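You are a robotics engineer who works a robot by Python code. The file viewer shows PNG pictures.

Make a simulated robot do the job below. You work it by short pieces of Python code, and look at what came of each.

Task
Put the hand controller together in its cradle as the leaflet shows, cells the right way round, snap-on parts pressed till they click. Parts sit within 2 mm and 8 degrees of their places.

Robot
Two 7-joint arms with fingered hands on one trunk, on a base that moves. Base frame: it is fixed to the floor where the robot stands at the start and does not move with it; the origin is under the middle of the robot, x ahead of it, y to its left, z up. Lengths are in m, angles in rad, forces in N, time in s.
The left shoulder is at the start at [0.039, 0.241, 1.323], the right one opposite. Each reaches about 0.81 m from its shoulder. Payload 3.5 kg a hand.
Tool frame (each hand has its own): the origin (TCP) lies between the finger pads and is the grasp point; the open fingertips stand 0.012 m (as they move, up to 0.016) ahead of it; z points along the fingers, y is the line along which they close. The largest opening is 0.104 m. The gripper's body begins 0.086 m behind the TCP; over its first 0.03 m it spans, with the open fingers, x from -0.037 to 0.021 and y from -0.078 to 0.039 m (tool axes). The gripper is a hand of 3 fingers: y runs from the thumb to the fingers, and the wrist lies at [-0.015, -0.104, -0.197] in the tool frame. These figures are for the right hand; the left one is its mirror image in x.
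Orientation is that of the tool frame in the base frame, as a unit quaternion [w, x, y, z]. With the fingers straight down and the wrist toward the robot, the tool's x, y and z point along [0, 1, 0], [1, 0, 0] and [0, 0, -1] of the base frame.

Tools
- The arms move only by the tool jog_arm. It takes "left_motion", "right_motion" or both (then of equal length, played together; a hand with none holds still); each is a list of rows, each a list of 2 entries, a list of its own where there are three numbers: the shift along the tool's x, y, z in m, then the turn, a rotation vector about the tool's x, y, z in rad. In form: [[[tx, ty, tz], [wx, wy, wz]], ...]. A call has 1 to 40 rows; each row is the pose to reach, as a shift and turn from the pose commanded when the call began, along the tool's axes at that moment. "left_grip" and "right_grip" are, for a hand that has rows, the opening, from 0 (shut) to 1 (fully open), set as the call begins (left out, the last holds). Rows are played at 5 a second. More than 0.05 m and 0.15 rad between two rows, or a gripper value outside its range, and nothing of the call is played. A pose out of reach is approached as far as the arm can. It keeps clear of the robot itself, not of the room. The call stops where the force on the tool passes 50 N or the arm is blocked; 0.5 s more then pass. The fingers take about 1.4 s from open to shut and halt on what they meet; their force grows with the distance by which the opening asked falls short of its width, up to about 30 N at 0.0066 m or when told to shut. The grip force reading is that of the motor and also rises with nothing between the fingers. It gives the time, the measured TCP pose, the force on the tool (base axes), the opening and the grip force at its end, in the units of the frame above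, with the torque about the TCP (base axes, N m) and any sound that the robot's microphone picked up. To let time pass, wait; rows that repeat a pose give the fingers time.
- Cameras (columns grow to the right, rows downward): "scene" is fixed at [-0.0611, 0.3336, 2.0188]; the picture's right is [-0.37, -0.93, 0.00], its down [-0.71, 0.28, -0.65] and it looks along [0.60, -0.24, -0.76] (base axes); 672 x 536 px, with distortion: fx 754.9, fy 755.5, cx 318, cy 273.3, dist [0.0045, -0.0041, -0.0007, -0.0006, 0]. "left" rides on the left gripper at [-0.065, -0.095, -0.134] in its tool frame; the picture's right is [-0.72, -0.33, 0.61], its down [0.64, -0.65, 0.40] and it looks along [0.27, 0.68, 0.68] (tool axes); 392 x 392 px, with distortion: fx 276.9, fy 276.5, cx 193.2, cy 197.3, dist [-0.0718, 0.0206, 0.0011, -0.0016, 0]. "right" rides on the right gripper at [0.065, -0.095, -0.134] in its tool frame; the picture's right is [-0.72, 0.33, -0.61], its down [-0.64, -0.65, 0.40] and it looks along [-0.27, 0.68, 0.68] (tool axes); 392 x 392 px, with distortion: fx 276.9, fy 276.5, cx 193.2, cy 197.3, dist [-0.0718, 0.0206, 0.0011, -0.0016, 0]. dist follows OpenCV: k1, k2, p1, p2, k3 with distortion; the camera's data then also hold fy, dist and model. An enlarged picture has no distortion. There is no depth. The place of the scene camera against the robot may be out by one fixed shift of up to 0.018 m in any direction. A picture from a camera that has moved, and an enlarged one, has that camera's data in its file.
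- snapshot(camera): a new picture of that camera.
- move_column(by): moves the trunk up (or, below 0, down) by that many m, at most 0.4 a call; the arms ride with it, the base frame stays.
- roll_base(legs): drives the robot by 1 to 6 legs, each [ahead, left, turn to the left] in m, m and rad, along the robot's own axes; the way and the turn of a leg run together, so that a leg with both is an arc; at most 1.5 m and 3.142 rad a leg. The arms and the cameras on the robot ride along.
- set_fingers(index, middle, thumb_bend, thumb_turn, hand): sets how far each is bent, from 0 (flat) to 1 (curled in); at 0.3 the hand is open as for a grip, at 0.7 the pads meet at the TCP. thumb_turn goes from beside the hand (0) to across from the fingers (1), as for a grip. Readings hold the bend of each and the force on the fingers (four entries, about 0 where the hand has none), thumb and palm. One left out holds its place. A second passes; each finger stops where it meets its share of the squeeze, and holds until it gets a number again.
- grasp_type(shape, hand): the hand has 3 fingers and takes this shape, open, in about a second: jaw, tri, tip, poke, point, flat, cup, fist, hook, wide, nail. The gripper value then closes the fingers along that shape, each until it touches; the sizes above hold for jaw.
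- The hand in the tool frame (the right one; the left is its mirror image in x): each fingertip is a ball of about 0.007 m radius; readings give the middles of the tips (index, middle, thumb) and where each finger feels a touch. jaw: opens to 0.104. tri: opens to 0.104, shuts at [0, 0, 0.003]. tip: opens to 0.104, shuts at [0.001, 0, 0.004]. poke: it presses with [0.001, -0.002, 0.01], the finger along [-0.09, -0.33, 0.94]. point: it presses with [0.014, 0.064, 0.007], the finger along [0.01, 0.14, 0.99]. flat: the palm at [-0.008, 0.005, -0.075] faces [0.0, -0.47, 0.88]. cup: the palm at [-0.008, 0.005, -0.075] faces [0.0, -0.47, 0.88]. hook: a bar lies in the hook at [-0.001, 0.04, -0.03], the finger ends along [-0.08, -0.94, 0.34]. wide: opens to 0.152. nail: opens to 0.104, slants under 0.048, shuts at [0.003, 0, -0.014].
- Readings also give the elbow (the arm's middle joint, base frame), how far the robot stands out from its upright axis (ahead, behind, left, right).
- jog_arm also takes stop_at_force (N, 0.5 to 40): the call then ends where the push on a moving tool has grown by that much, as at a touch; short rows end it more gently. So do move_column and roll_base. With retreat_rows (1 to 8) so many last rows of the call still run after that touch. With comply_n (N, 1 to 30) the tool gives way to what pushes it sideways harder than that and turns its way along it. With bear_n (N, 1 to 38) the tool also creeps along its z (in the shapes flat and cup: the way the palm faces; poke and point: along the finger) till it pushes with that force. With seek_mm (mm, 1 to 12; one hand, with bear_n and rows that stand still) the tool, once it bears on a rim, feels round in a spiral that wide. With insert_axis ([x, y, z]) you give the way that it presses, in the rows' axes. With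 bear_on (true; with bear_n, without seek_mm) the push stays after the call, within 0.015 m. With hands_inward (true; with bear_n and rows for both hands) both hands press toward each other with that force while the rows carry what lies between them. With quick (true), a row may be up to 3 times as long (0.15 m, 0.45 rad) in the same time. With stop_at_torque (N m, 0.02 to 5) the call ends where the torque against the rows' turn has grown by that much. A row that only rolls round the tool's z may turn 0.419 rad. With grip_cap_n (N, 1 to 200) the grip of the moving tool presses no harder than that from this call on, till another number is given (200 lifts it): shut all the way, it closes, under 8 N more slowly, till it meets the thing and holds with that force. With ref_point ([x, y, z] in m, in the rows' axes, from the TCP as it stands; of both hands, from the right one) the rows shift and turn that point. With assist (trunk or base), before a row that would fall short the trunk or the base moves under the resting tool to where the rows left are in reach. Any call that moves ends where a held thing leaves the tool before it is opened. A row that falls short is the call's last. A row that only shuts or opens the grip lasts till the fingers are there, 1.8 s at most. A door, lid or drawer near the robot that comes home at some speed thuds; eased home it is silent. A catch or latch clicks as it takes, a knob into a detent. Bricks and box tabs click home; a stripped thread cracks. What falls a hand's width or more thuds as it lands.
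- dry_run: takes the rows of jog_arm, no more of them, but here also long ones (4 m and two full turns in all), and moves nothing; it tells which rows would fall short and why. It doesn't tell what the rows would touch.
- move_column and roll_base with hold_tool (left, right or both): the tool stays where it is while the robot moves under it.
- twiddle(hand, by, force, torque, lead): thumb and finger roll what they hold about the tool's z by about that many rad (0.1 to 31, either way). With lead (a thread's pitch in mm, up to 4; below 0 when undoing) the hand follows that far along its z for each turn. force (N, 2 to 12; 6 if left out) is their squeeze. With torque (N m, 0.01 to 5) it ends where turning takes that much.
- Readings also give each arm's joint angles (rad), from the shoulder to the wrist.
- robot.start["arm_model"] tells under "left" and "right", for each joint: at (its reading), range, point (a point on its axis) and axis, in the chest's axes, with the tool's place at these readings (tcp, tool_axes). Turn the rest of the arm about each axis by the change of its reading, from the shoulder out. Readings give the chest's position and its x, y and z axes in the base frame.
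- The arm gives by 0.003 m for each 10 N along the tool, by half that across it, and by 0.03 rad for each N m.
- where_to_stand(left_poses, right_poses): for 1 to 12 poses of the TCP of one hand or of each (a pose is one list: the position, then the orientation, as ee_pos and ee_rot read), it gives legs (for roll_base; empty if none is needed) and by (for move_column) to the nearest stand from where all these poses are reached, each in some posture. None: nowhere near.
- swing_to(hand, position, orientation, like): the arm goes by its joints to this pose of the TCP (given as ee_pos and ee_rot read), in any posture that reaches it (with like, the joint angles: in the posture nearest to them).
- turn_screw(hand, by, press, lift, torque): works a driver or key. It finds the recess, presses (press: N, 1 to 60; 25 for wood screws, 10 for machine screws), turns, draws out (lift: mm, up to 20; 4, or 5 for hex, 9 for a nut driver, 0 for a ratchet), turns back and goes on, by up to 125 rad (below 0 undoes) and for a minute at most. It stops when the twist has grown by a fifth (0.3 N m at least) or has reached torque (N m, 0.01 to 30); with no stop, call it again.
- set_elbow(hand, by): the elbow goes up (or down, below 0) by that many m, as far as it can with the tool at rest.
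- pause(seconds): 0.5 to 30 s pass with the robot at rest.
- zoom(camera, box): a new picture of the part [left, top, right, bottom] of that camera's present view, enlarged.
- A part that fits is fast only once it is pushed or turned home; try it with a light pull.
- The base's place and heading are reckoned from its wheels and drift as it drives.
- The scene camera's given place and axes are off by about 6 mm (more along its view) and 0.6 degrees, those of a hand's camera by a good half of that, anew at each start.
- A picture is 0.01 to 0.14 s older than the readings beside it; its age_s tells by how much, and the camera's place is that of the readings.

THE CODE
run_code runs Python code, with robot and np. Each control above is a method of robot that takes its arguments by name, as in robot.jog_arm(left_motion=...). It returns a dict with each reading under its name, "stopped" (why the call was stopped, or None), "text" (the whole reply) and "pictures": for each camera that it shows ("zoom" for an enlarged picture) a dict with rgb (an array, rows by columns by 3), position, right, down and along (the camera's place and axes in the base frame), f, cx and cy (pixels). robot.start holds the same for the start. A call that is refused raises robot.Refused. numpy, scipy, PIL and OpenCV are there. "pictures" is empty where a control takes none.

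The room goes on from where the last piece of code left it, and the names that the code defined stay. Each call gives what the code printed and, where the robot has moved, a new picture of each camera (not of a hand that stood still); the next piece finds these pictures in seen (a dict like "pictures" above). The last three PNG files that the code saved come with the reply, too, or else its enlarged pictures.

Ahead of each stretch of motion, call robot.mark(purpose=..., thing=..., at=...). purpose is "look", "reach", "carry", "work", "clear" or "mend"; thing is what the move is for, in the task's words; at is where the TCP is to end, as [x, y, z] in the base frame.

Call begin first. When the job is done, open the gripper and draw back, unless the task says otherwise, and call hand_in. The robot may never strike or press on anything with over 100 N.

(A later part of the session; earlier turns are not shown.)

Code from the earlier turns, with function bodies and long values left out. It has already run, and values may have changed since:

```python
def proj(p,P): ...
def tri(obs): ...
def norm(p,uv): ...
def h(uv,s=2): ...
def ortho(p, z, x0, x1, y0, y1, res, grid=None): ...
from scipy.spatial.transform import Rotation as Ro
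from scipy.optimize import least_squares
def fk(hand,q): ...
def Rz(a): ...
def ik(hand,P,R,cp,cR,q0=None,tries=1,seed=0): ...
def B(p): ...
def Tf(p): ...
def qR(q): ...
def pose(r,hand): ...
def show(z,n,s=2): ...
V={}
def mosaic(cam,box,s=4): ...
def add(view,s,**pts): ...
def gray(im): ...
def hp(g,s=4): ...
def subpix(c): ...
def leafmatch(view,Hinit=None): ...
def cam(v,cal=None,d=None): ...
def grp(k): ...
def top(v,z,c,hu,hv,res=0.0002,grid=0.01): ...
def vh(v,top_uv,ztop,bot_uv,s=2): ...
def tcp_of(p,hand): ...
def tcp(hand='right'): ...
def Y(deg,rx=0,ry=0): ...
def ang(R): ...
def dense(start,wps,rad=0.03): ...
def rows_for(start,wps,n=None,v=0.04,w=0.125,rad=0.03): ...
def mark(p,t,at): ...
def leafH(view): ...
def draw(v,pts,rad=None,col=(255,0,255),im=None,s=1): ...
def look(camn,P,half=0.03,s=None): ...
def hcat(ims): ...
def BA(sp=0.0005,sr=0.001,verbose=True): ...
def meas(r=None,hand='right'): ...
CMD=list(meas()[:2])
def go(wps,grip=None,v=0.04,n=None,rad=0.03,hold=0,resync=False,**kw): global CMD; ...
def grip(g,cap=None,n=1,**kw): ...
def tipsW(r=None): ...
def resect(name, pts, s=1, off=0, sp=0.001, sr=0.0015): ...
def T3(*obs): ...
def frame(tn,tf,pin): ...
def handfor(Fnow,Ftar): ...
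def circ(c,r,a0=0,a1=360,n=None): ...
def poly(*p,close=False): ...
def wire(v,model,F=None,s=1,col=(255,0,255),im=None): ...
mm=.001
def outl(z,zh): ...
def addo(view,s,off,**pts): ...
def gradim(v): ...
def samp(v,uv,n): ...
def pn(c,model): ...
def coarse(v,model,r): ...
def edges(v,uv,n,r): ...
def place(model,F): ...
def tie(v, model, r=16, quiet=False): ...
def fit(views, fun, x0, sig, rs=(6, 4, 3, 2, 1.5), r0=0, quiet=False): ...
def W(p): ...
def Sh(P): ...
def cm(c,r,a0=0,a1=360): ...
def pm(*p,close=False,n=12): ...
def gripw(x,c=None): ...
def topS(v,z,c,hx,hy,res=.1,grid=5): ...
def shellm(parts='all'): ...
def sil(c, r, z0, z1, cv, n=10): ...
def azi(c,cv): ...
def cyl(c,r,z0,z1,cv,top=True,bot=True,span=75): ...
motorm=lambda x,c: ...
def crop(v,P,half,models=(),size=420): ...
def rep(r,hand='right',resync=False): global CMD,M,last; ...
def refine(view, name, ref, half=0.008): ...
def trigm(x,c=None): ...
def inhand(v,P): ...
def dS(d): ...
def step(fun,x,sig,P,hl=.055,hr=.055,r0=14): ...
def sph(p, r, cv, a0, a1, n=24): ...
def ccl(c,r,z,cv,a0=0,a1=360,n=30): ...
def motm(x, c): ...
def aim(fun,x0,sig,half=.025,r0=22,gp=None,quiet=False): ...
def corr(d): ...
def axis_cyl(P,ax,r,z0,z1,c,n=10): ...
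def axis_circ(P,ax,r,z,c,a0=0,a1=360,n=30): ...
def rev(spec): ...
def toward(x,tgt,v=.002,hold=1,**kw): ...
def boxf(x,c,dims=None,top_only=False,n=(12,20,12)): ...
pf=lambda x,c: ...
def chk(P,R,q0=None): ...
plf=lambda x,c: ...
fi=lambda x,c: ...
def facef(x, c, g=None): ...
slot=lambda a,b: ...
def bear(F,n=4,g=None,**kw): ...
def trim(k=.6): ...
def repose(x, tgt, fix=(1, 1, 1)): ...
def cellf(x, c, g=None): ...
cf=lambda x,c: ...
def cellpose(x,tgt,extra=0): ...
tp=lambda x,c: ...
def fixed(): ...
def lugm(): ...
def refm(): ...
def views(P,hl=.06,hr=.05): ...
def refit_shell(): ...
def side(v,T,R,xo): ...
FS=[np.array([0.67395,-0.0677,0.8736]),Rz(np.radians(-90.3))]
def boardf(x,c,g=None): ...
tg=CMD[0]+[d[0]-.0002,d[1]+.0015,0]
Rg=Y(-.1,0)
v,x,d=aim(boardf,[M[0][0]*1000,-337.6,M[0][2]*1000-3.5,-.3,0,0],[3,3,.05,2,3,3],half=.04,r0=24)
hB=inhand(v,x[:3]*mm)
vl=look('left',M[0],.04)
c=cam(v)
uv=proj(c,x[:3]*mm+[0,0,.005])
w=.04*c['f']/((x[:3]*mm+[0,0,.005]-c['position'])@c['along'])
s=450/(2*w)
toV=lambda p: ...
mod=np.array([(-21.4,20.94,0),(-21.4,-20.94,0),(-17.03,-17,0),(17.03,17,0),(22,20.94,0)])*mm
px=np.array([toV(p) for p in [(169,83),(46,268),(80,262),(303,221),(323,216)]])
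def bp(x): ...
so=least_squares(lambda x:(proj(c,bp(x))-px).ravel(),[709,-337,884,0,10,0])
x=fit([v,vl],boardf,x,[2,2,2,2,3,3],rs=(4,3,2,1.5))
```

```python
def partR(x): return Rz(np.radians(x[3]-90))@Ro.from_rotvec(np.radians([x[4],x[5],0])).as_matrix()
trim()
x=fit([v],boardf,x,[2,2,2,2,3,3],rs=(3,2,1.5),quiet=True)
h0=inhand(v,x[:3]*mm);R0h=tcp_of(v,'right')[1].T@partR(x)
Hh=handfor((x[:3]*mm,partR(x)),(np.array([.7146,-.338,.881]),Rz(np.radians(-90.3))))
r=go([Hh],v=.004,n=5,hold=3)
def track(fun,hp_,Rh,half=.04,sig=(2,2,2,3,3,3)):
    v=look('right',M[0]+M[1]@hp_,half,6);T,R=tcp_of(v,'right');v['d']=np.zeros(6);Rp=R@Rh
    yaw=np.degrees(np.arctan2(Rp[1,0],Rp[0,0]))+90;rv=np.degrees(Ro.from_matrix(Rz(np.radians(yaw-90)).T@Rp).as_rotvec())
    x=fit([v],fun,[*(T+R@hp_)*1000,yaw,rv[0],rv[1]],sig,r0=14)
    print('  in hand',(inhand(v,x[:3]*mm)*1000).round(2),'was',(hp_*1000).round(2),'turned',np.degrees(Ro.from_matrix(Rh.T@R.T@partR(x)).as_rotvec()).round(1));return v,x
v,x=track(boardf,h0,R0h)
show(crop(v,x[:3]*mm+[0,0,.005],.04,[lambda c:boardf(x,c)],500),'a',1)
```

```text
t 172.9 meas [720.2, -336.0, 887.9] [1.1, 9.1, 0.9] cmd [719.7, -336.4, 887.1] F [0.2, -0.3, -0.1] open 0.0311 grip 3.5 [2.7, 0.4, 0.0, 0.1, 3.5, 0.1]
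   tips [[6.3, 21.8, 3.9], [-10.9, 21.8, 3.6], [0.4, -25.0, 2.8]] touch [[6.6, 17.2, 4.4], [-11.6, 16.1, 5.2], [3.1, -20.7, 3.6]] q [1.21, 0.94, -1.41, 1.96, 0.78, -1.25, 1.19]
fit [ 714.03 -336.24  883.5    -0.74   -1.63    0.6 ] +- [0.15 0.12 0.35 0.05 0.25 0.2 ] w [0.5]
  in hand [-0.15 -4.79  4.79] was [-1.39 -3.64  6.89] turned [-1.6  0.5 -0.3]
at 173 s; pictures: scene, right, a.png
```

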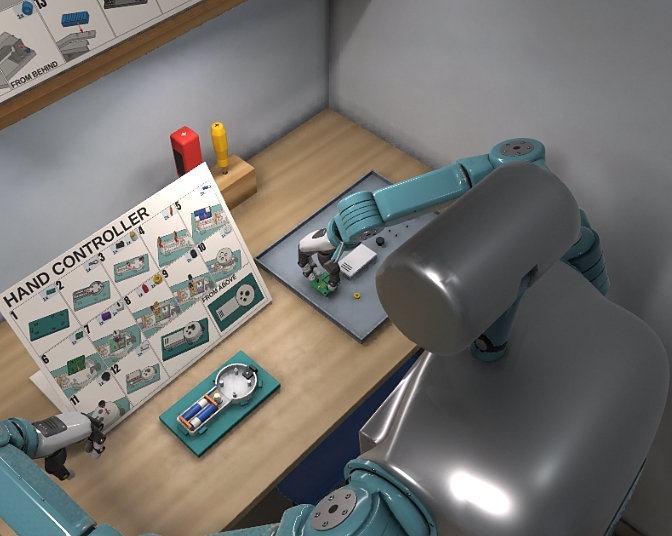

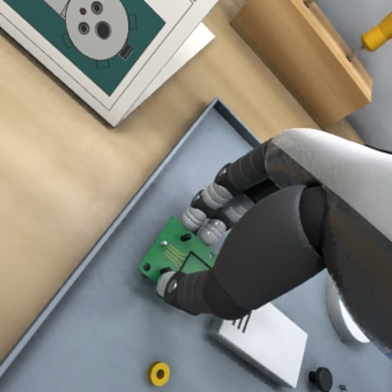

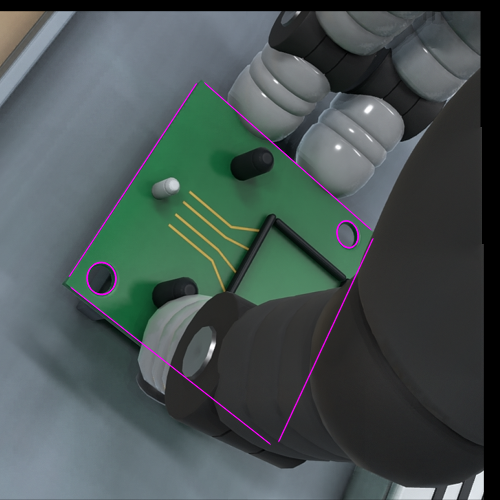

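```python
vprev=v
trim()
hB=h0.copy();Rt=Rz(np.radians(.4))@CMD[1];Pt=W((-2.68,0,30))-Rt@hB
r=go([(CMD[0]+[0,0,.028],CMD[1]),(Pt+[0.003,-.04,.009],Rt),(Pt+[0,0,.008],Rt),(Pt,Rt)],v=.028,rad=.02)
P0=M[0]+M[1]@hB
L,Rr,x=step(boardf,[*P0*1000,-.3,0,0],[2,2,2,3,3,3],W((-5,0,20)),.06,.075,r0=20)
pins=place([cm((14.35,17,21),1.0),cm((-19.7,-17,21),1.0),cm((14.35,17,15.1),3.1),cm((-19.7,-17,15.1),3.1)],FS)
show(hcat([crop(v,W((-3,0,24)),.042,[lambda c:boardf(x,c),pins,refm()],560) for v in (L,Rr)]),'a',1)
```

```text
t 175.9 meas [680.3, -64.6, 910.6] [1.6, 8.9, 1.0] cmd [678.6, -63.6, 909.8] F [-0.3, -0.2, 0.5] open 0.0316 grip 3.3 [2.5, 0.7, 0.0, 0.1, 4.0, 0.1]
   tips [[6.3, 21.8, 3.9], [-10.9, 21.8, 3.6], [-0.3, -24.6, 3.0]] touch [[6.7, 16.7, 4.6], [-10.7, 15.0, 4.5], [0.9, -20.7, 4.8]] q [1.29, 0.12, -1.47, 1.64, 0.7, -1.61, 1.52]
tie right [ 8. -8.] q 0.48 d [-0.4  0.2 -0.6  0.4  0.8  0.3] rms 0.51
fit [674.13 -64.79 903.92  -0.99   0.1   -0.21] +- [0.03 0.03 0.05 0.07 0.14 0.13] w [0.43, 0.37]
  in shell [-2.91  0.16 30.32]
at 176 s; pictures: scene, right, a.png
```

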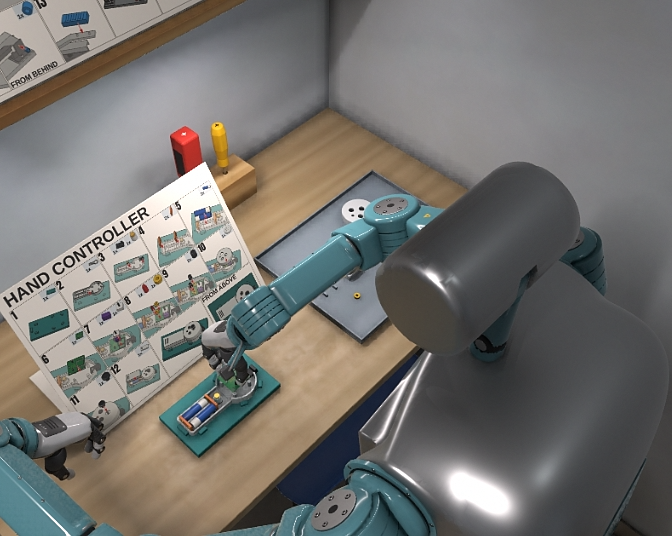

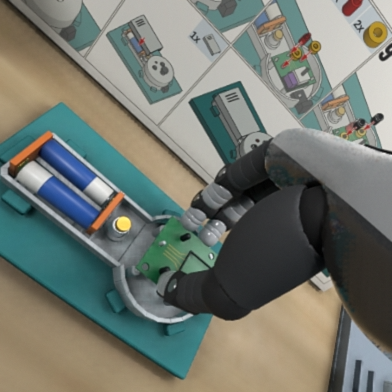

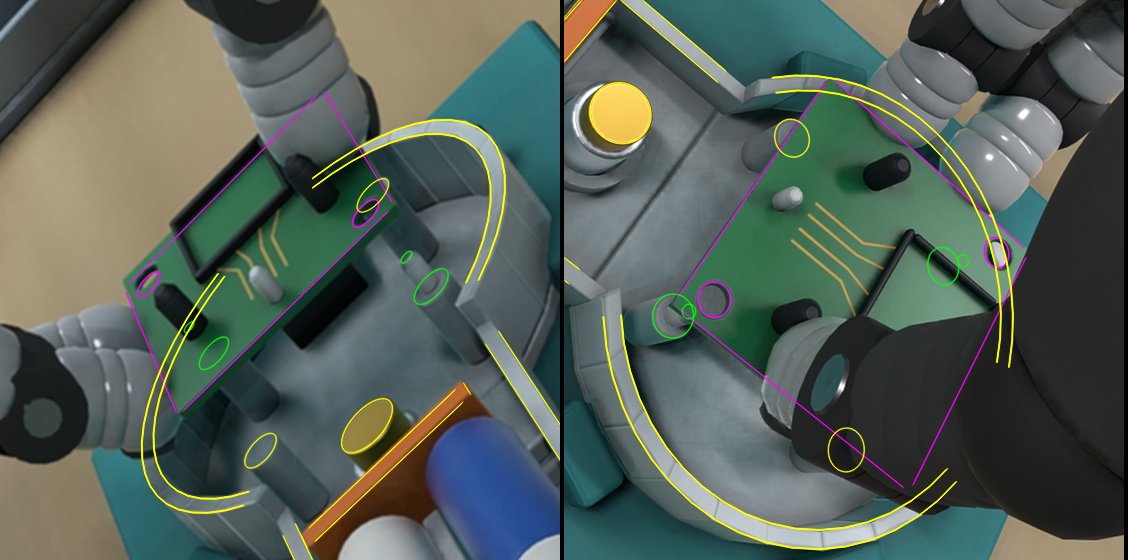

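```python
H1=repose(x,(-2.68,0,23.8),(1,0,0))
r=go([H1],v=.002,hold=1)
L,Rr,x=step(boardf,[*W((-2.68,0,23.8))*1000,-.3,0,0],[2,2,2,3,3,3],W((-5,0,18)),.06,.075)
show(hcat([crop(v,W((-3,0,20)),.036,[lambda c:boardf(x,c),pins],450) for v in (L,Rr)]),'a',1)
```

```text
t 177.3 meas [679.2, -63.9, 904.3] [2.1, 8.9, 1.1] cmd [678.4, -63.8, 903.3] F [0.8, 0.2, 0.6] open 0.0316 grip 2.9 [2.5, 0.8, 0.0, 0.0, 3.9, 0.0]
   tips [[6.3, 21.8, 3.9], [-10.9, 21.8, 3.6], [-0.3, -24.6, 3.0]] touch [[6.6, 17.1, 4.8], [-10.8, 16.0, 5.0], [0.8, -21.7, 5.3]] q [1.28, 0.12, -1.47, 1.64, 0.69, -1.59, 1.52]
tie right [ 7. -5.] q 0.50 d [-0.6  0.3  0.3  1.2 -0.  -0.1] rms 0.56
fit [673.26 -63.91 898.02  -0.48   0.47  -0.19] +- [0.03 0.03 0.05 0.07 0.13 0.12] w [0.43, 0.38]
  in shell [-3.79 -0.71 24.42]
at 177 s; pictures: scene, right, a.png
```

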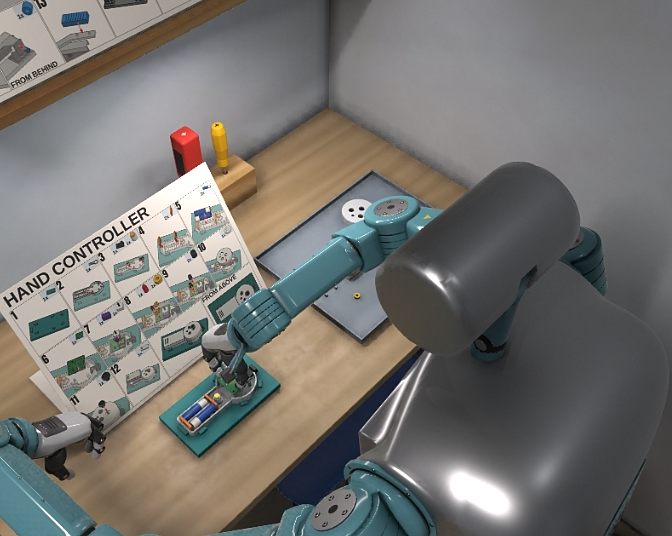

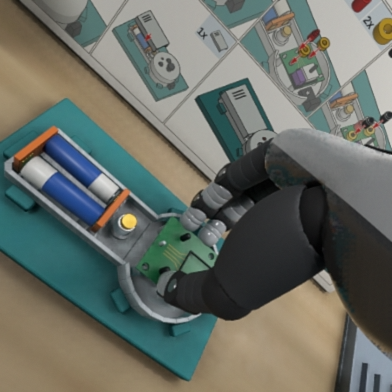

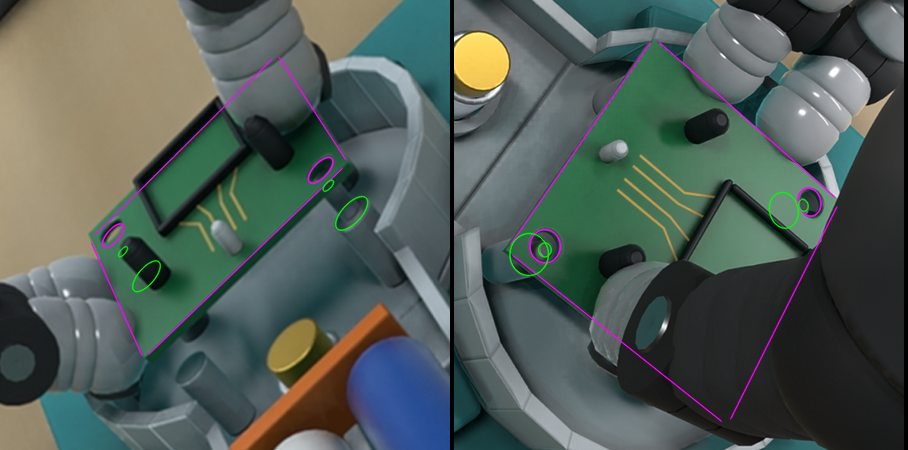

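```python
d=W((-2.68,0,24.4))-x[:3]*mm;Rn=Rz(np.radians(.15))@CMD[1]
r=go([(CMD[0]+d+[0,0,-.0006],Rn),(CMD[0]+d+[0,0,-.0032],Rn)],v=.001,rad=.0004,hold=2)
L,Rr,x=step(boardf,[*W((-2.68,0,21.3))*1000,-.3,0,0],[2,2,2,3,3,3],W((-5,0,18)),.06,.075)
show(hcat([crop(v,W((-3,0,20)),.036,[lambda c:boardf(x,c),pins],450) for v in (L,Rr)]),'a',1)
```

```text
t 179.0 meas [679.3, -65.3, 902.5] [2.6, 8.8, 1.2] cmd [679.1, -64.9, 900.1] F [0.5, -0.4, 1.0] open 0.0294 grip 2.8 [3.0, 0.5, 0.0, 0.1, 4.3, 0.0]
   tips [[5.3, 22.1, 4.5], [-10.9, 21.8, 3.6], [1.0, -23.8, 2.1]] touch [[5.7, 17.0, 5.1], [-9.8, 14.7, 4.8], [1.4, -21.7, 6.5]] q [1.28, 0.13, -1.48, 1.64, 0.68, -1.58, 1.51]
tie right [10. -5.] q 0.48 d [-0.1  0.  -0.4 -0.2  0.4 -0.2] rms 0.57
fit [673.3  -64.82 895.05  -1.09   0.23   0.23] +- [0.03 0.04 0.05 0.09 0.15 0.14] w [0.38, 0.31]
  in shell [-2.87 -0.66 21.45]
at 179 s; pictures: scene, a.png
```

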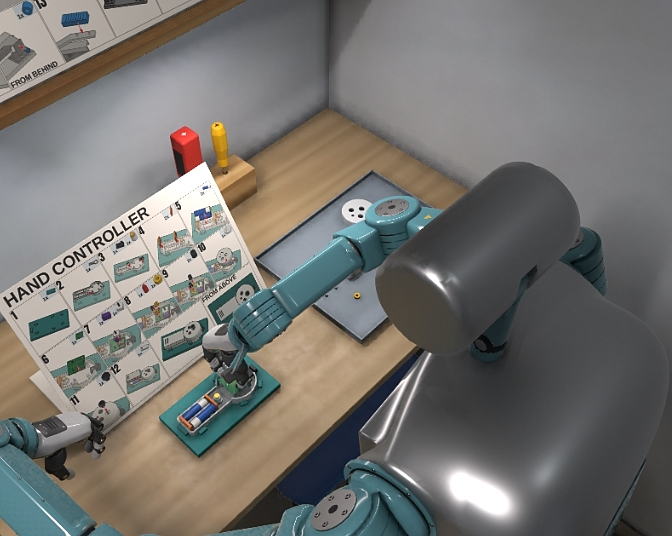

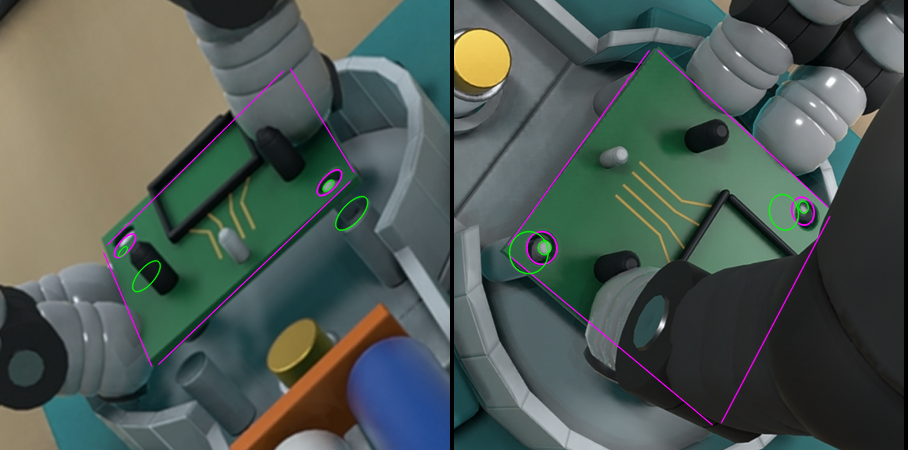

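```python
x=fit([L,Rr],boardf,[*W((-2.9,-1,22))*1000,-.3,3,0],[2,2,2,3,4,3],r0=10,rs=(8,6,4,3,2,1.5));print(Sh(x[:3]*mm))
show(np.vstack([hcat([crop(v,W(p),.009,[],330) for v in (L,Rr) for p in [(-19.7,-17,21),(14.35,17,21)]]),hcat([crop(v,W((-3,0,20)),.036,[lambda c:boardf(x,c)],664) for v in (L,Rr)])]),'a',1)
```

```text
fit [673.3  -64.8  895.82  -0.88   2.59   0.  ] +- [0.03 0.04 0.05 0.09 0.16 0.14] w [0.41, 0.29]
[-2.8947 -0.6629 22.2195]
at 179 s; pictures: a.png
```

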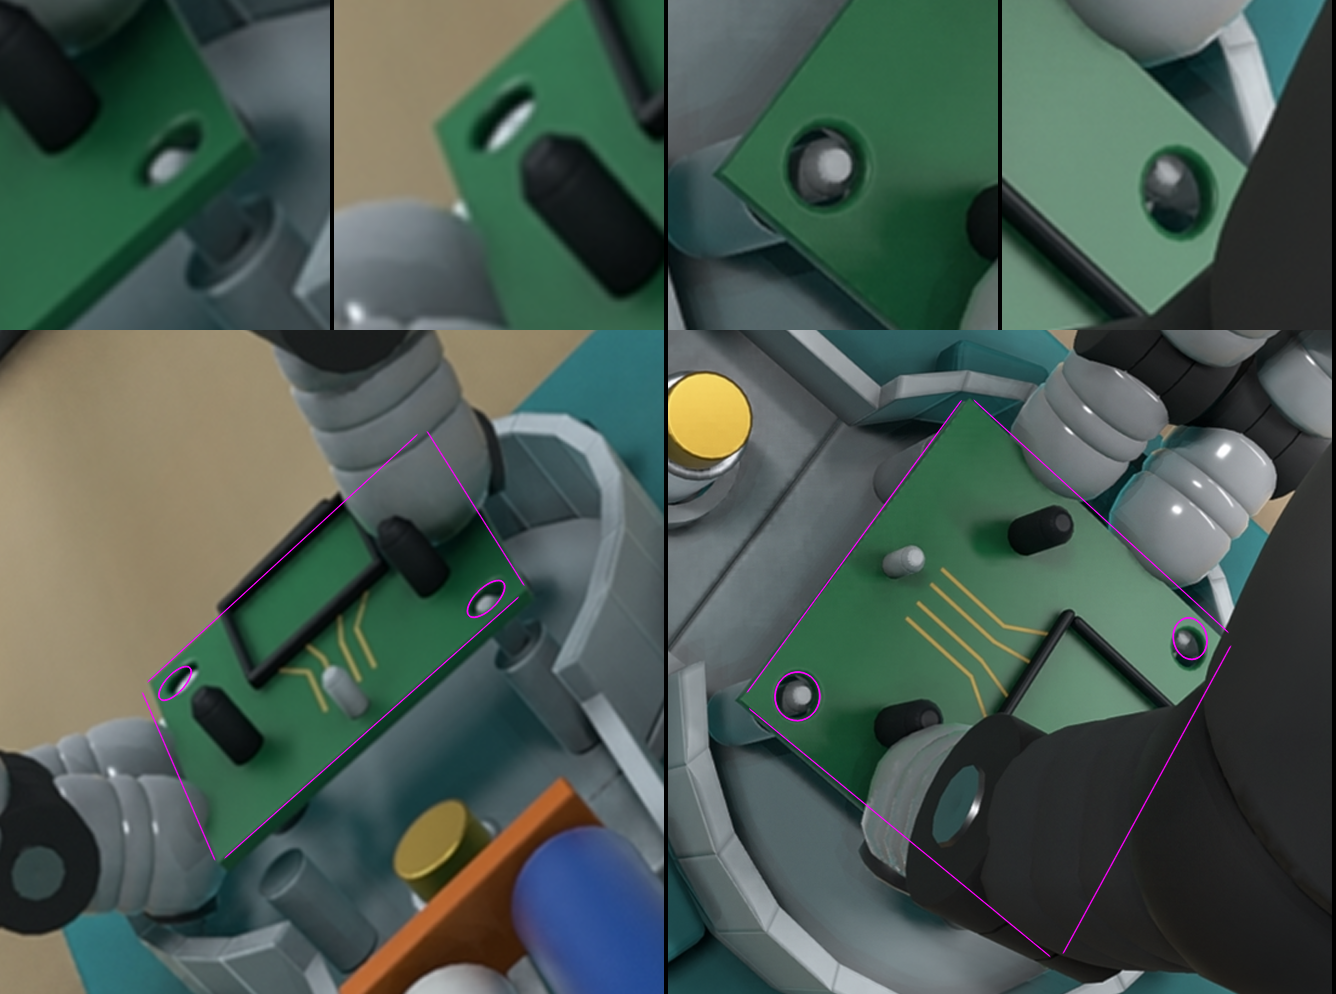

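```python
Rn=Rz(np.radians(.8))@CMD[1]
r=go([(CMD[0]+dS((0,1.1,0)),Rn),(CMD[0]+dS((0,1.1,-2)),Rn)],v=.001,rad=.0003,hold=1)
L,Rr=views(W((-5,0,18)),.06,.075)
show(np.vstack([hcat([crop(v,W(p),.009,[],250) for v in (L,Rr) for p in [(-19.7,-17,21),(14.35,17,21)]]),hcat([crop(v,W((-3,0,20)),.036,[],504) for v in (L,Rr)])]),'a',1)
```

```text
t 180.5 meas [680.1, -64.7, 899.4] [3.1, 8.8, 1.2] cmd [680.2, -64.9, 898.1] F [0.0, -0.2, 1.1] open 0.0319 grip 3.3 [3.6, 3.1, 0.0, 0.1, 4.5, 0.0]
   tips [[6.1, 20.9, 4.2], [-10.6, 21.0, 4.6], [0.3, -24.5, 3.1]] touch [[6.5, 17.7, 4.3], [-11.3, 21.7, 6.8], [-1.6, -23.7, 7.4]] q [1.27, 0.13, -1.48, 1.63, 0.68, -1.57, 1.5]
tie right [ 4. -5.] q 0.51 d [ 0.1 -0.2 -0.2  0.8 -0.2 -0.9] rms 0.58
at 181 s; pictures: scene, a.png
```

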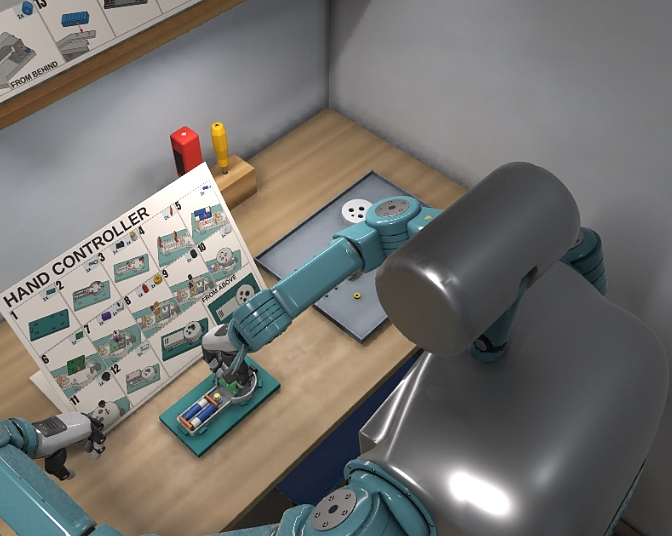

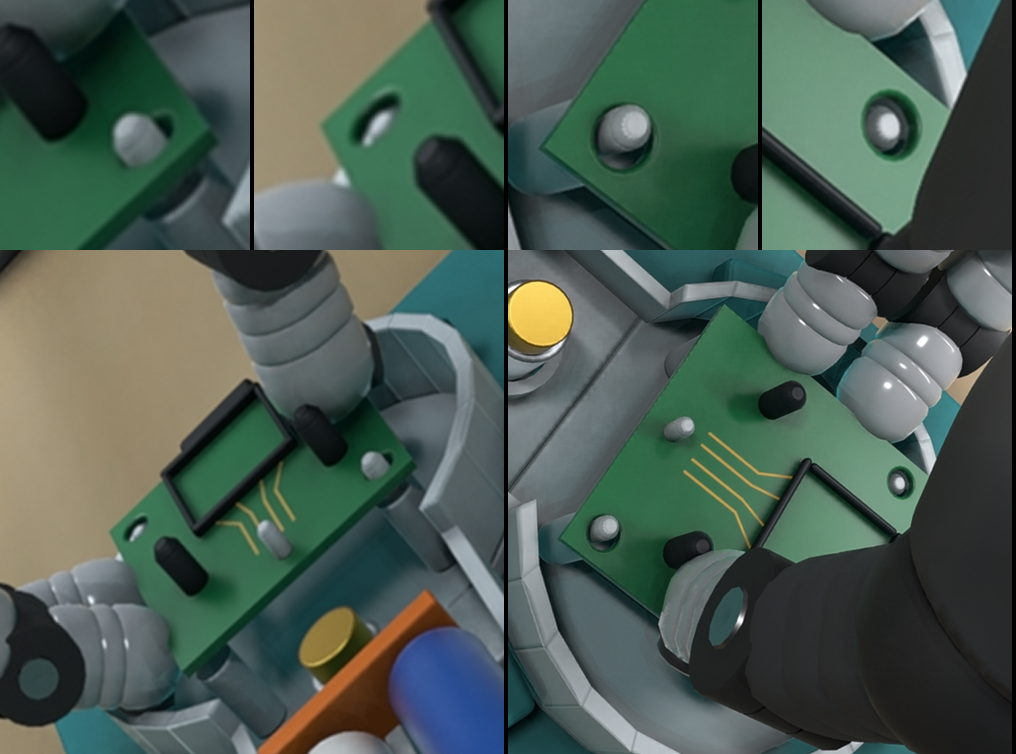

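```python
mark('clear','circuit board',CMD[0]+[0,0,.035])
r=go([(CMD[0]+[-.0008,0,.002],CMD[1])],grip=0.36,n=3,hold=1)
r=go([(CMD[0]+[0,0,.02],CMD[1]),(CMD[0]+[0.0,-.04,.045],Y(0,0))],v=.02,rad=.01)
L,Rr,x=step(boardf,[*W((-2.68,0,17))*1000,-.3,0,0],[2,2,2,3,3,3],W((-5,0,15)),.06,.06)
show(hcat([crop(v,W((-3,0,17)),.04,[lambda c:boardf(x,c)],560) for v in (L,Rr)]),'a',1)
```

```text
t 182.3 meas [678.8, -65.4, 899.8] [3.1, 9.0, 1.2] cmd [679.4, -64.9, 900.1] F [-3.9, -1.6, 2.3] open 0.0355 grip 0.1 [5.1, 4.1, 0.0, 0.0, 0.0, 0.0]
   tips [[6.4, 22.8, 3.1], [-11.0, 23.1, 4.5], [-0.5, -26.5, 3.1]] touch [[10.2, 26.1, 8.7], [-14.1, 26.6, 7.1], None] q [1.27, 0.13, -1.48, 1.63, 0.68, -1.58, 1.5]
t 184.2 meas [680.7, -105.8, 946.4] [-0.1, -0.2, 0.2] cmd [679.4, -104.9, 945.1] F [-0.6, -0.3, 0.2] open 0.038 grip 0.1 [0.0, 0.0, 0.0, 0.0, 0.1, 0.1]
   tips [[5.5, 26.2, 3.8], [-10.6, 26.0, 3.5], [-0.5, -26.5, 3.1]] touch [] q [1.34, 0.24, -1.49, 1.89, 0.6, -1.73, 1.62]
tie right [12.  0.] q 0.41 d [-0.2  1.9  0.1  5.5 -0.  -9. ] rms 0.62
fit [674.   -65.12 890.15  -0.06   0.15   0.1 ] +- [0.03 0.03 0.05 0.07 0.13 0.13] w [0.55, 0.56]
  in shell [-2.58  0.04 16.55]
at 184 s; pictures: scene, right, a.png
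```

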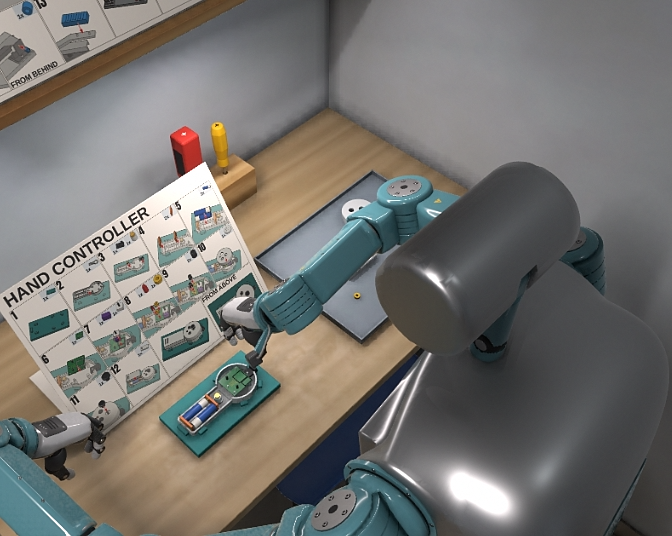

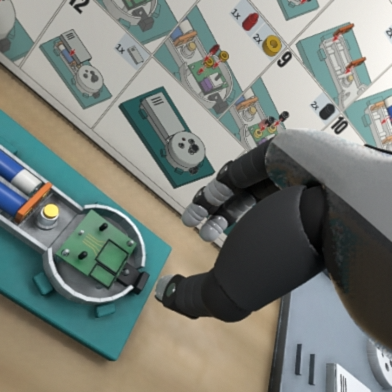

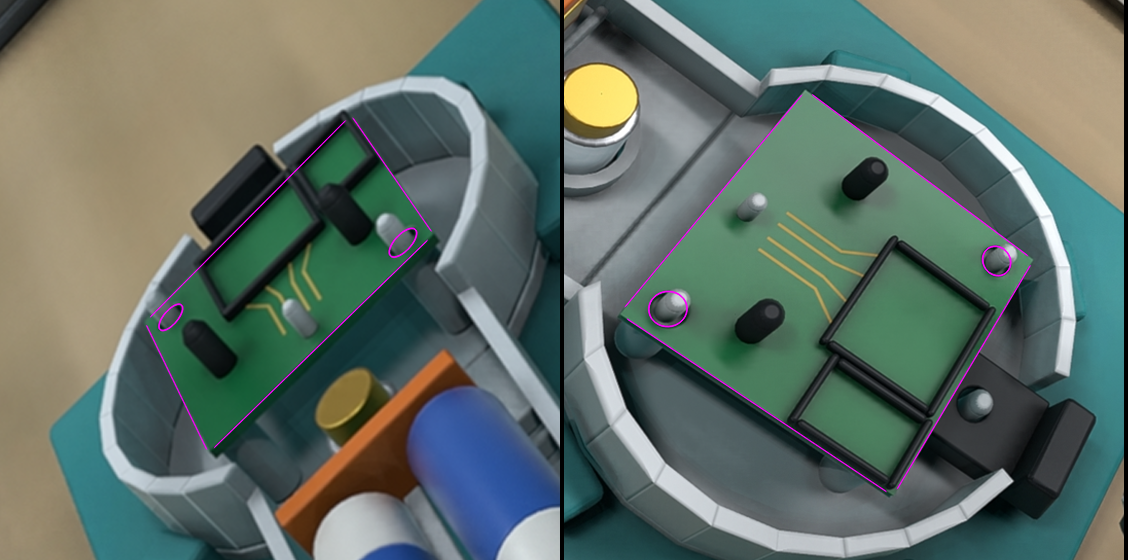

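```python
import inspect
s=robot.snapshot(camera='scene')['pictures']['scene']
show(s,'a',1.6)
v=look('scene',np.array([.67,-.57,.87]),.085,6);V['D']=v;print(v['rgb'].shape);show(v,'b',1.3)
print(list(V.keys()))
```

```text
(538, 672, 3)
['R0', 'L0', 'R1', 'L1', 'R2', 'L2', 'A', 'B', 'C', 'D', 'SL', 'R3', 'L3', 'S3', 'L3b', 'R4', 'R5', 'R6', 'R7', 'L7', 'S7', 'L8', 'R8', 'L9', 'R9', 'L10', 'R10', 'R10b', 'S10', 'L11', 'R11', 'S11', 'R12', 'L12', 'R12b', 'R13', 'L13', 'R14', 'R15', 'R16', 'S16', 'R17']
at 184 s; pictures: a.png, b.png
```

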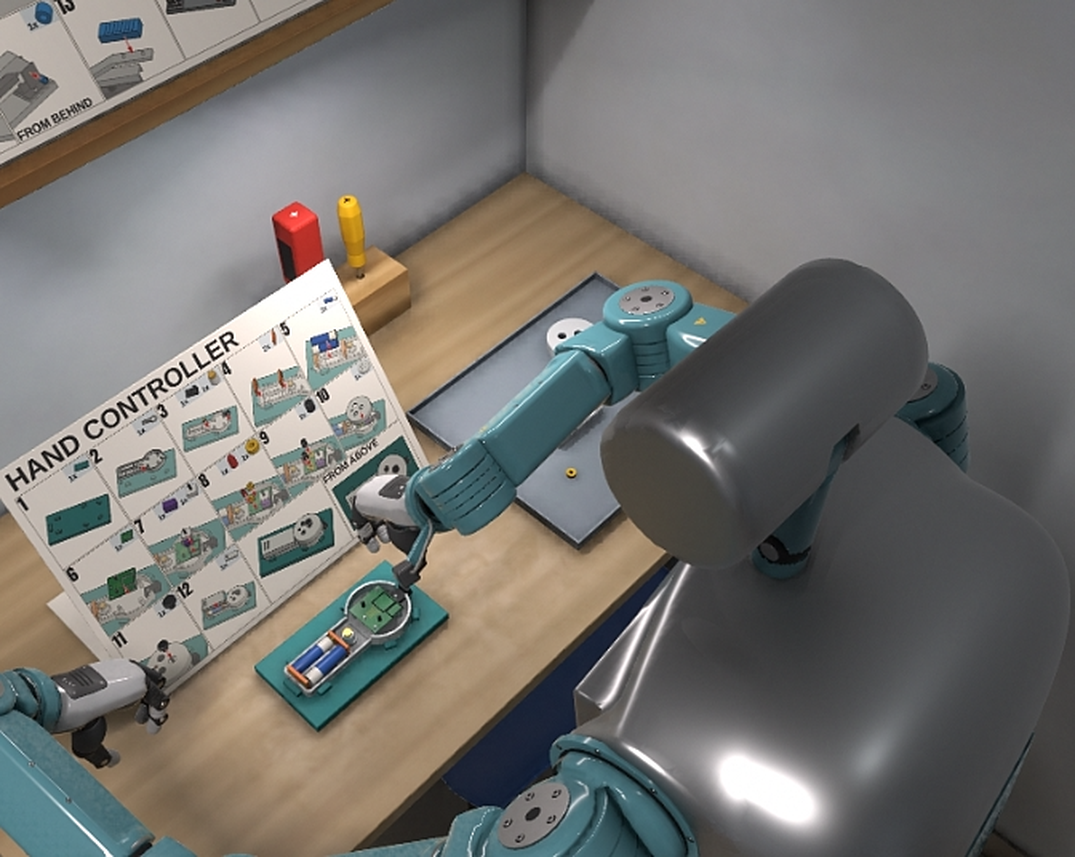

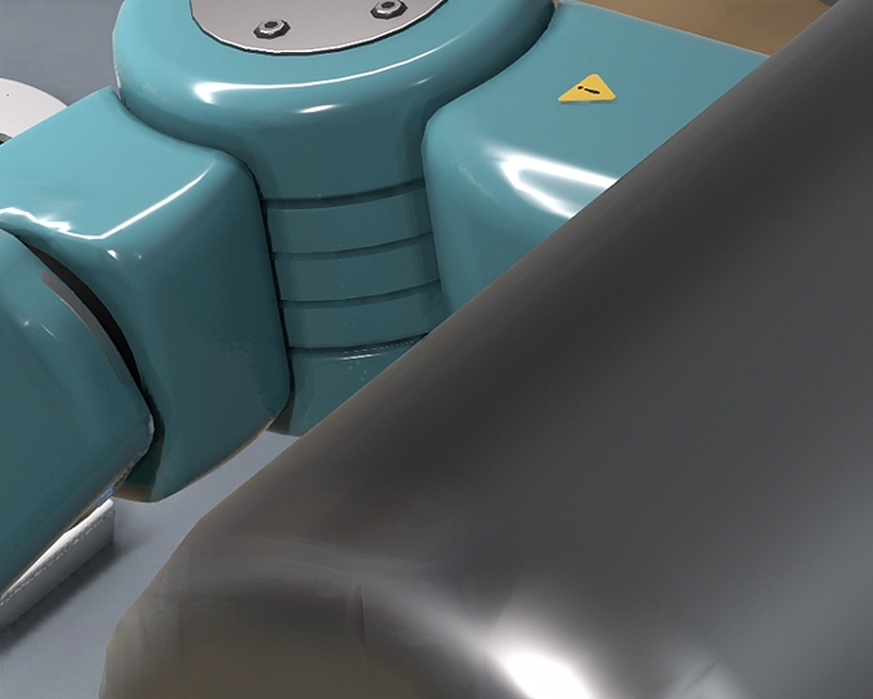

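```python
v=mosaic('scene',[80,255,225,390],6);show(v,'a',1.5)
show(V['B'],'b',1.5)
show(V['R17'],'c',1.5)
print(V['B']['rgb'].shape,V['R17']['rgb'].shape)
```

```text
(538, 672, 3) (1055, 1169, 3)
at 184 s; pictures: a.png, b.png, c.png
```

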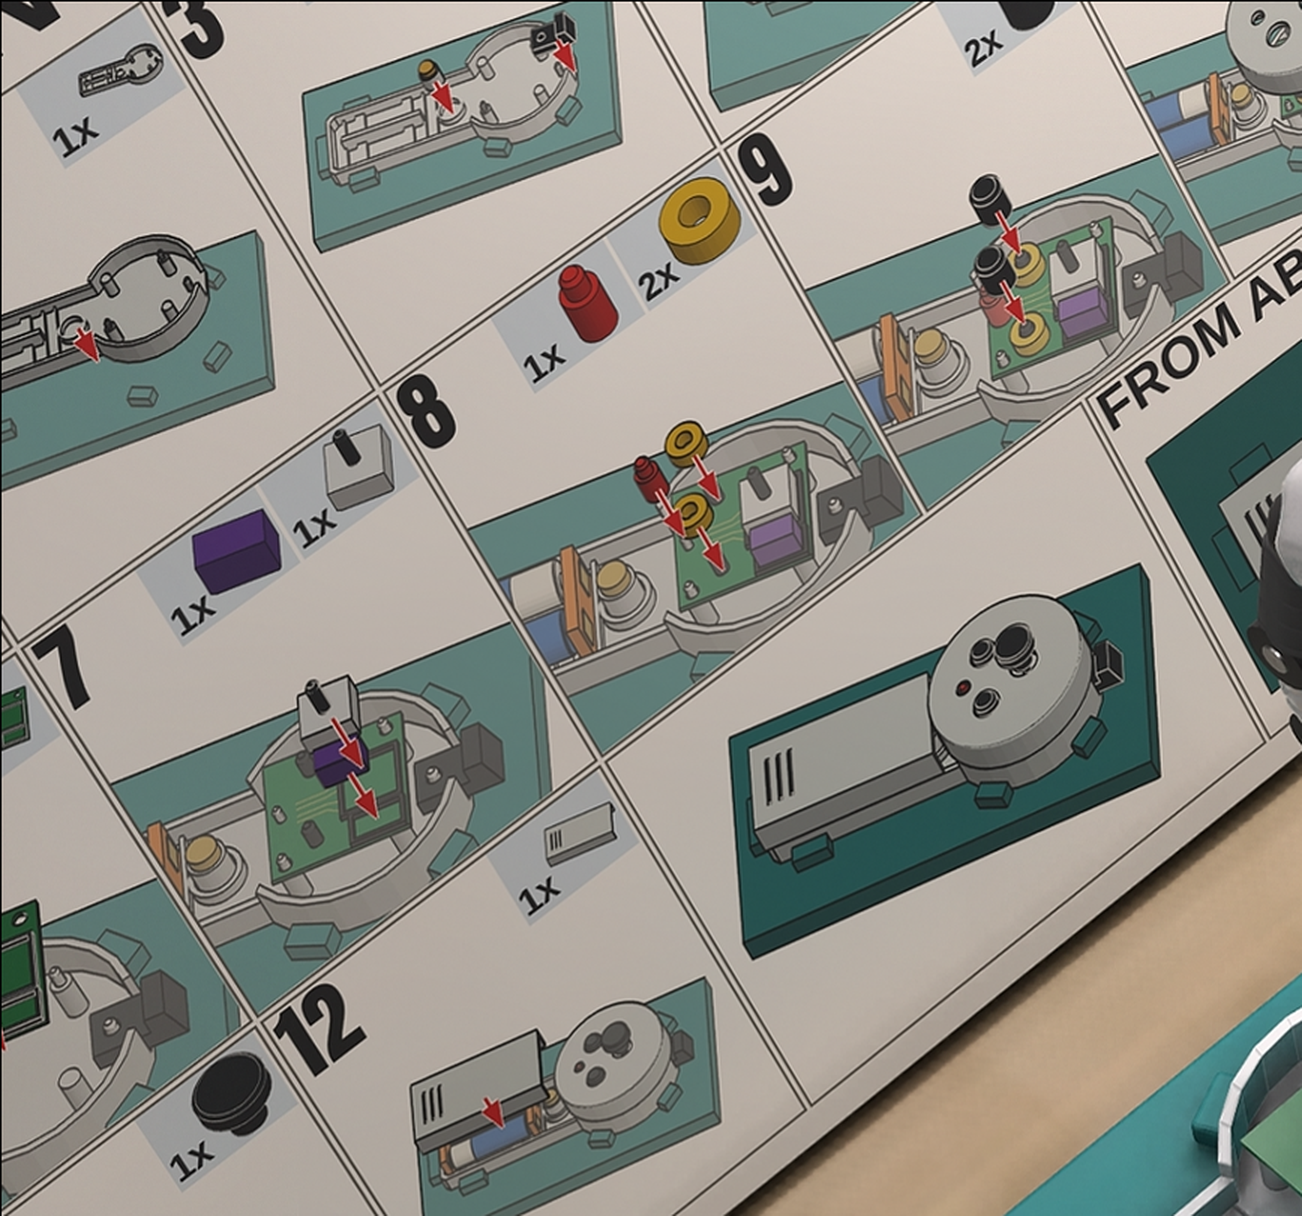

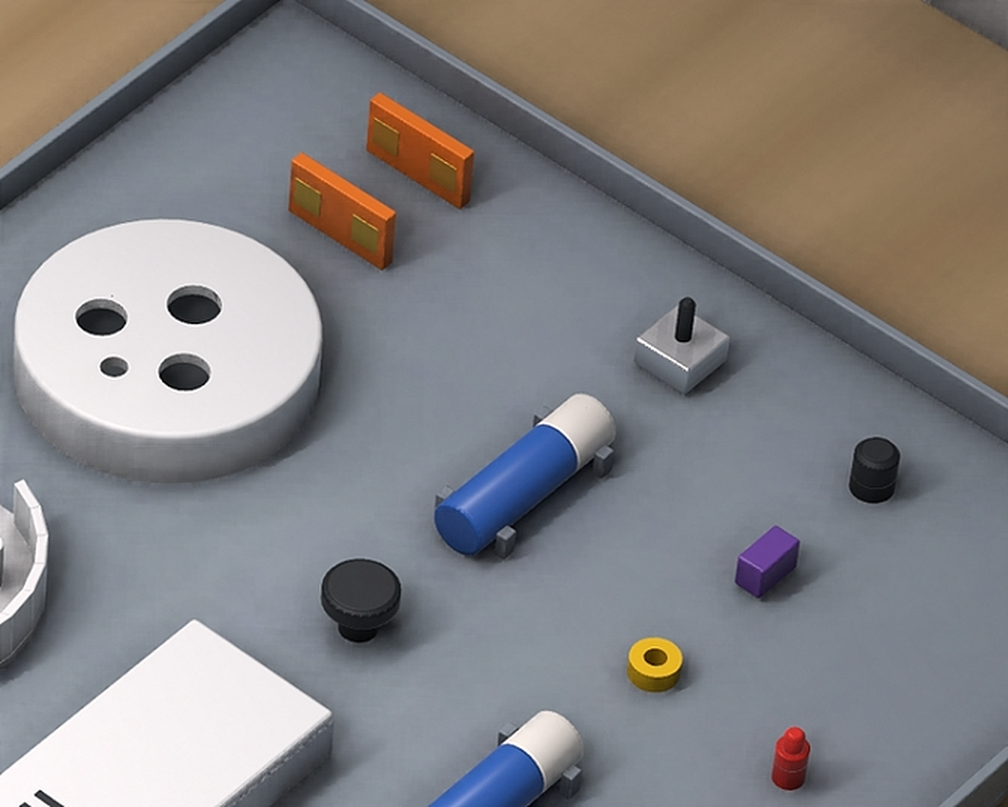

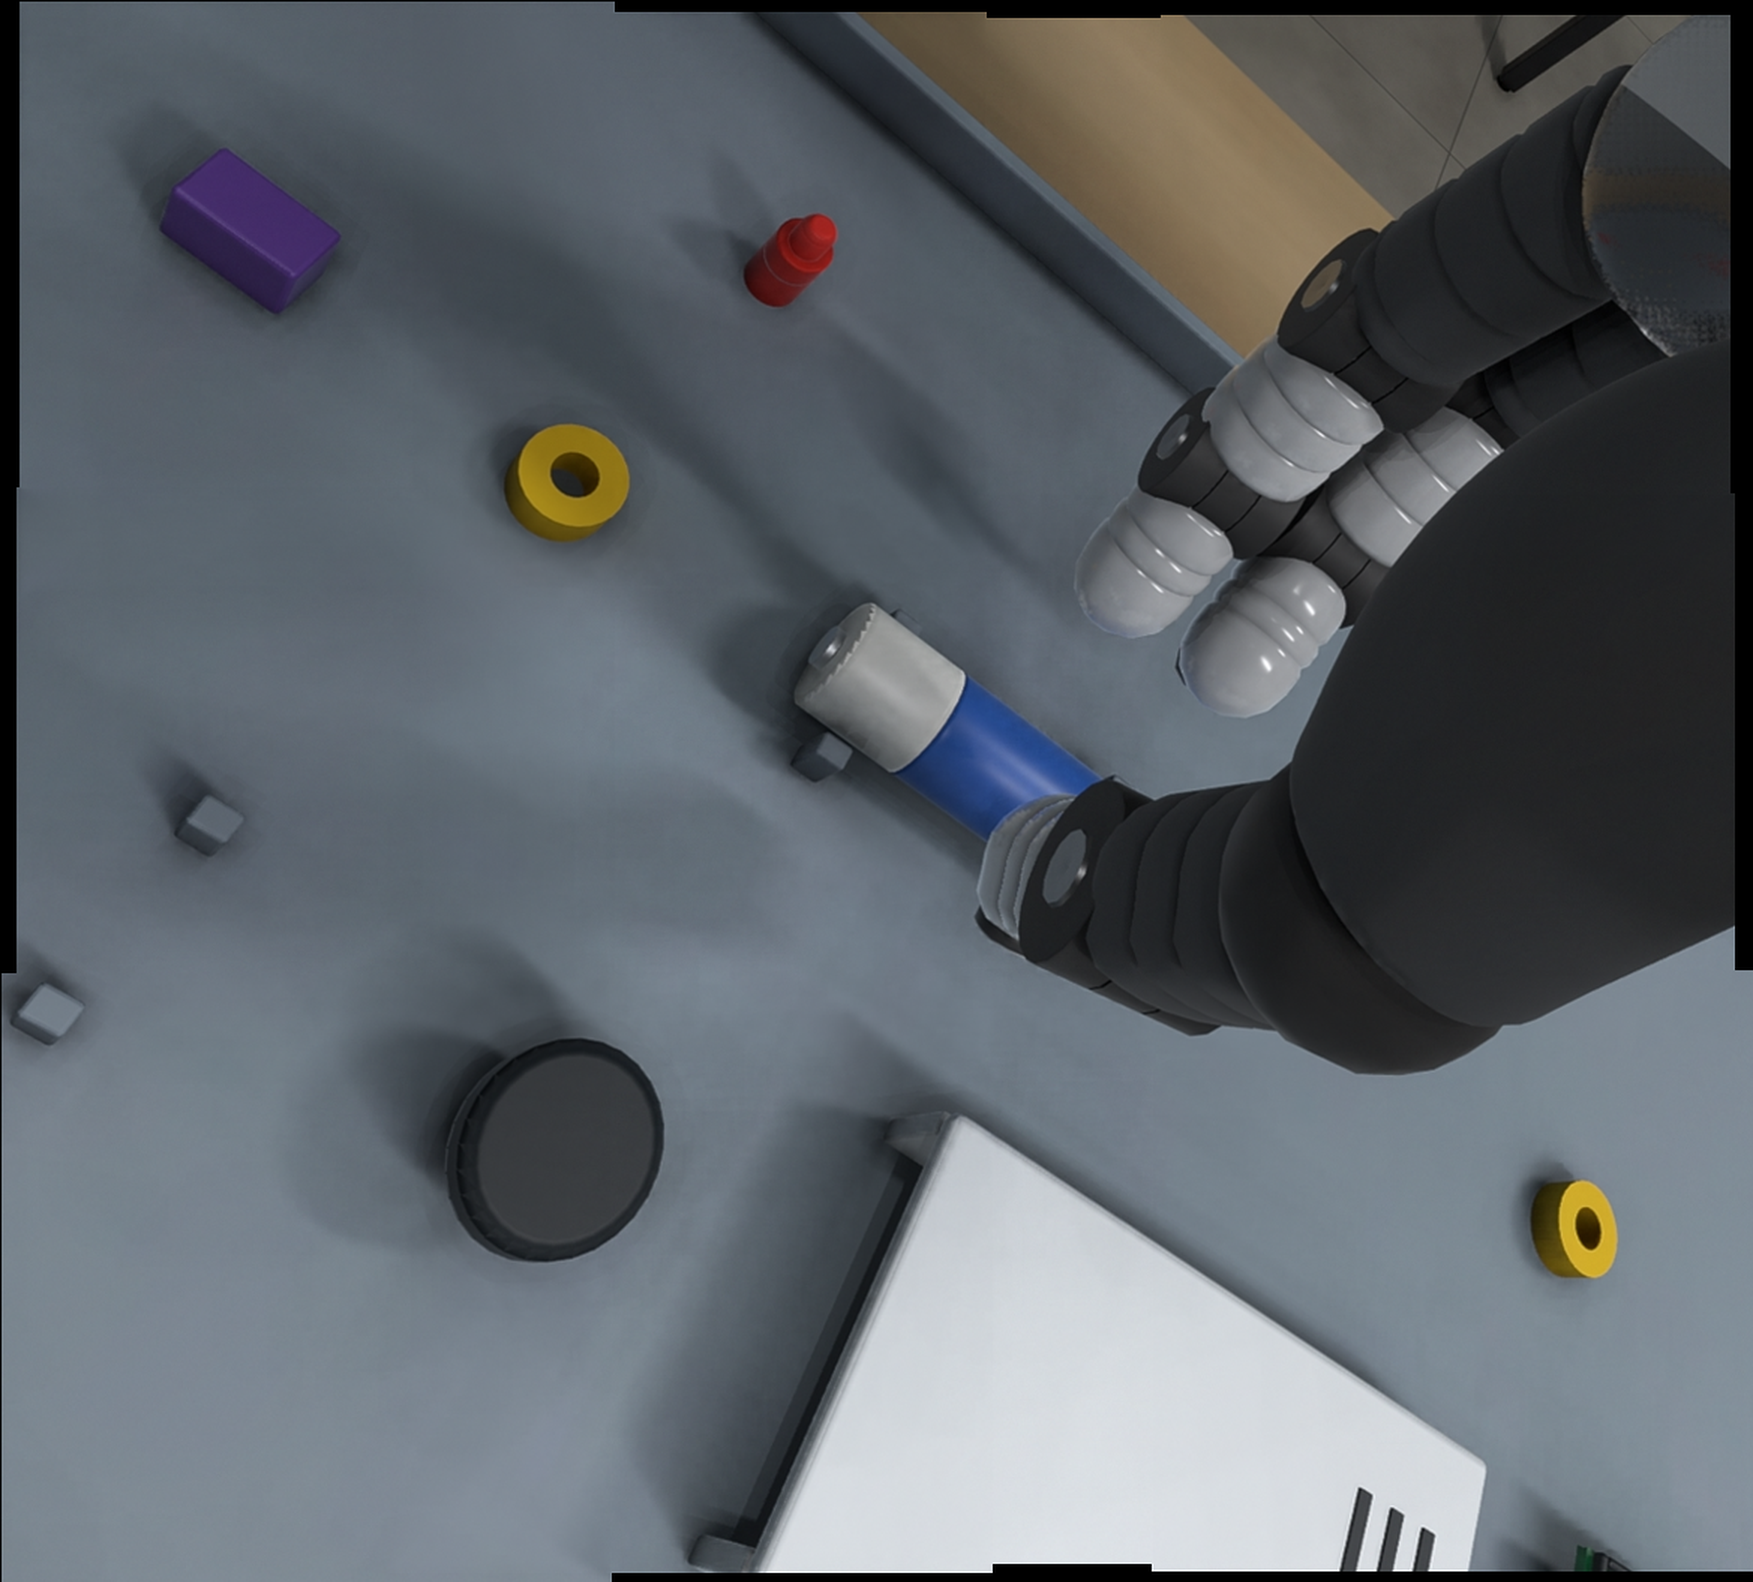

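```python
xb=np.array(x);print(xb, Sh(xb[:3]*mm))
EXTRA=[]
xs=refit_shell()
P=W((0,0,17))
S=look('scene',P,.045,6);S['d']=np.zeros(6);tie(S,refm(),6)
L=look('left',P,.055);L['d']=np.array([.3,.5,.45,.2,1,.4])*mm;tie(L,refm(),8)
Rr=look('right',P,.06,5);T,R=tcp_of(Rr,'right');Rr['d']=np.r_[M[0]-T,0,0,0];tie(Rr,refm(),14)
show(hcat([crop(v,P,.045,[refm()],700) for v in (S,L)]),'a',1)
show(crop(Rr,P,.05,[refm()],900),'b',1)
V['S20'],V['L20'],V['R20']=S,L,Rr
```

```text
[673.9992 -65.1228 890.1451  -0.0573   0.15     0.0982] [-2.5774  0.0357 16.5451]
fit [674.53 -68.14 -89.54] +- [0.04 0.03 0.04] w [0.75]
tie scene [1. 0.] q 0.76 d [ 0.1  0.3 -0.   0.2 -0.  -0.4] rms 0.82
tie left [-1. -1.] q 0.68 d [ 2.2  1.7  0.2 -0.4  0.1 -6.1] rms 0.67
tie right [12.  0.] q 0.43 d [-0.3  1.9  0.1  5.6 -0.2 -9.4] rms 0.62
at 184 s; pictures: a.png, b.png
```

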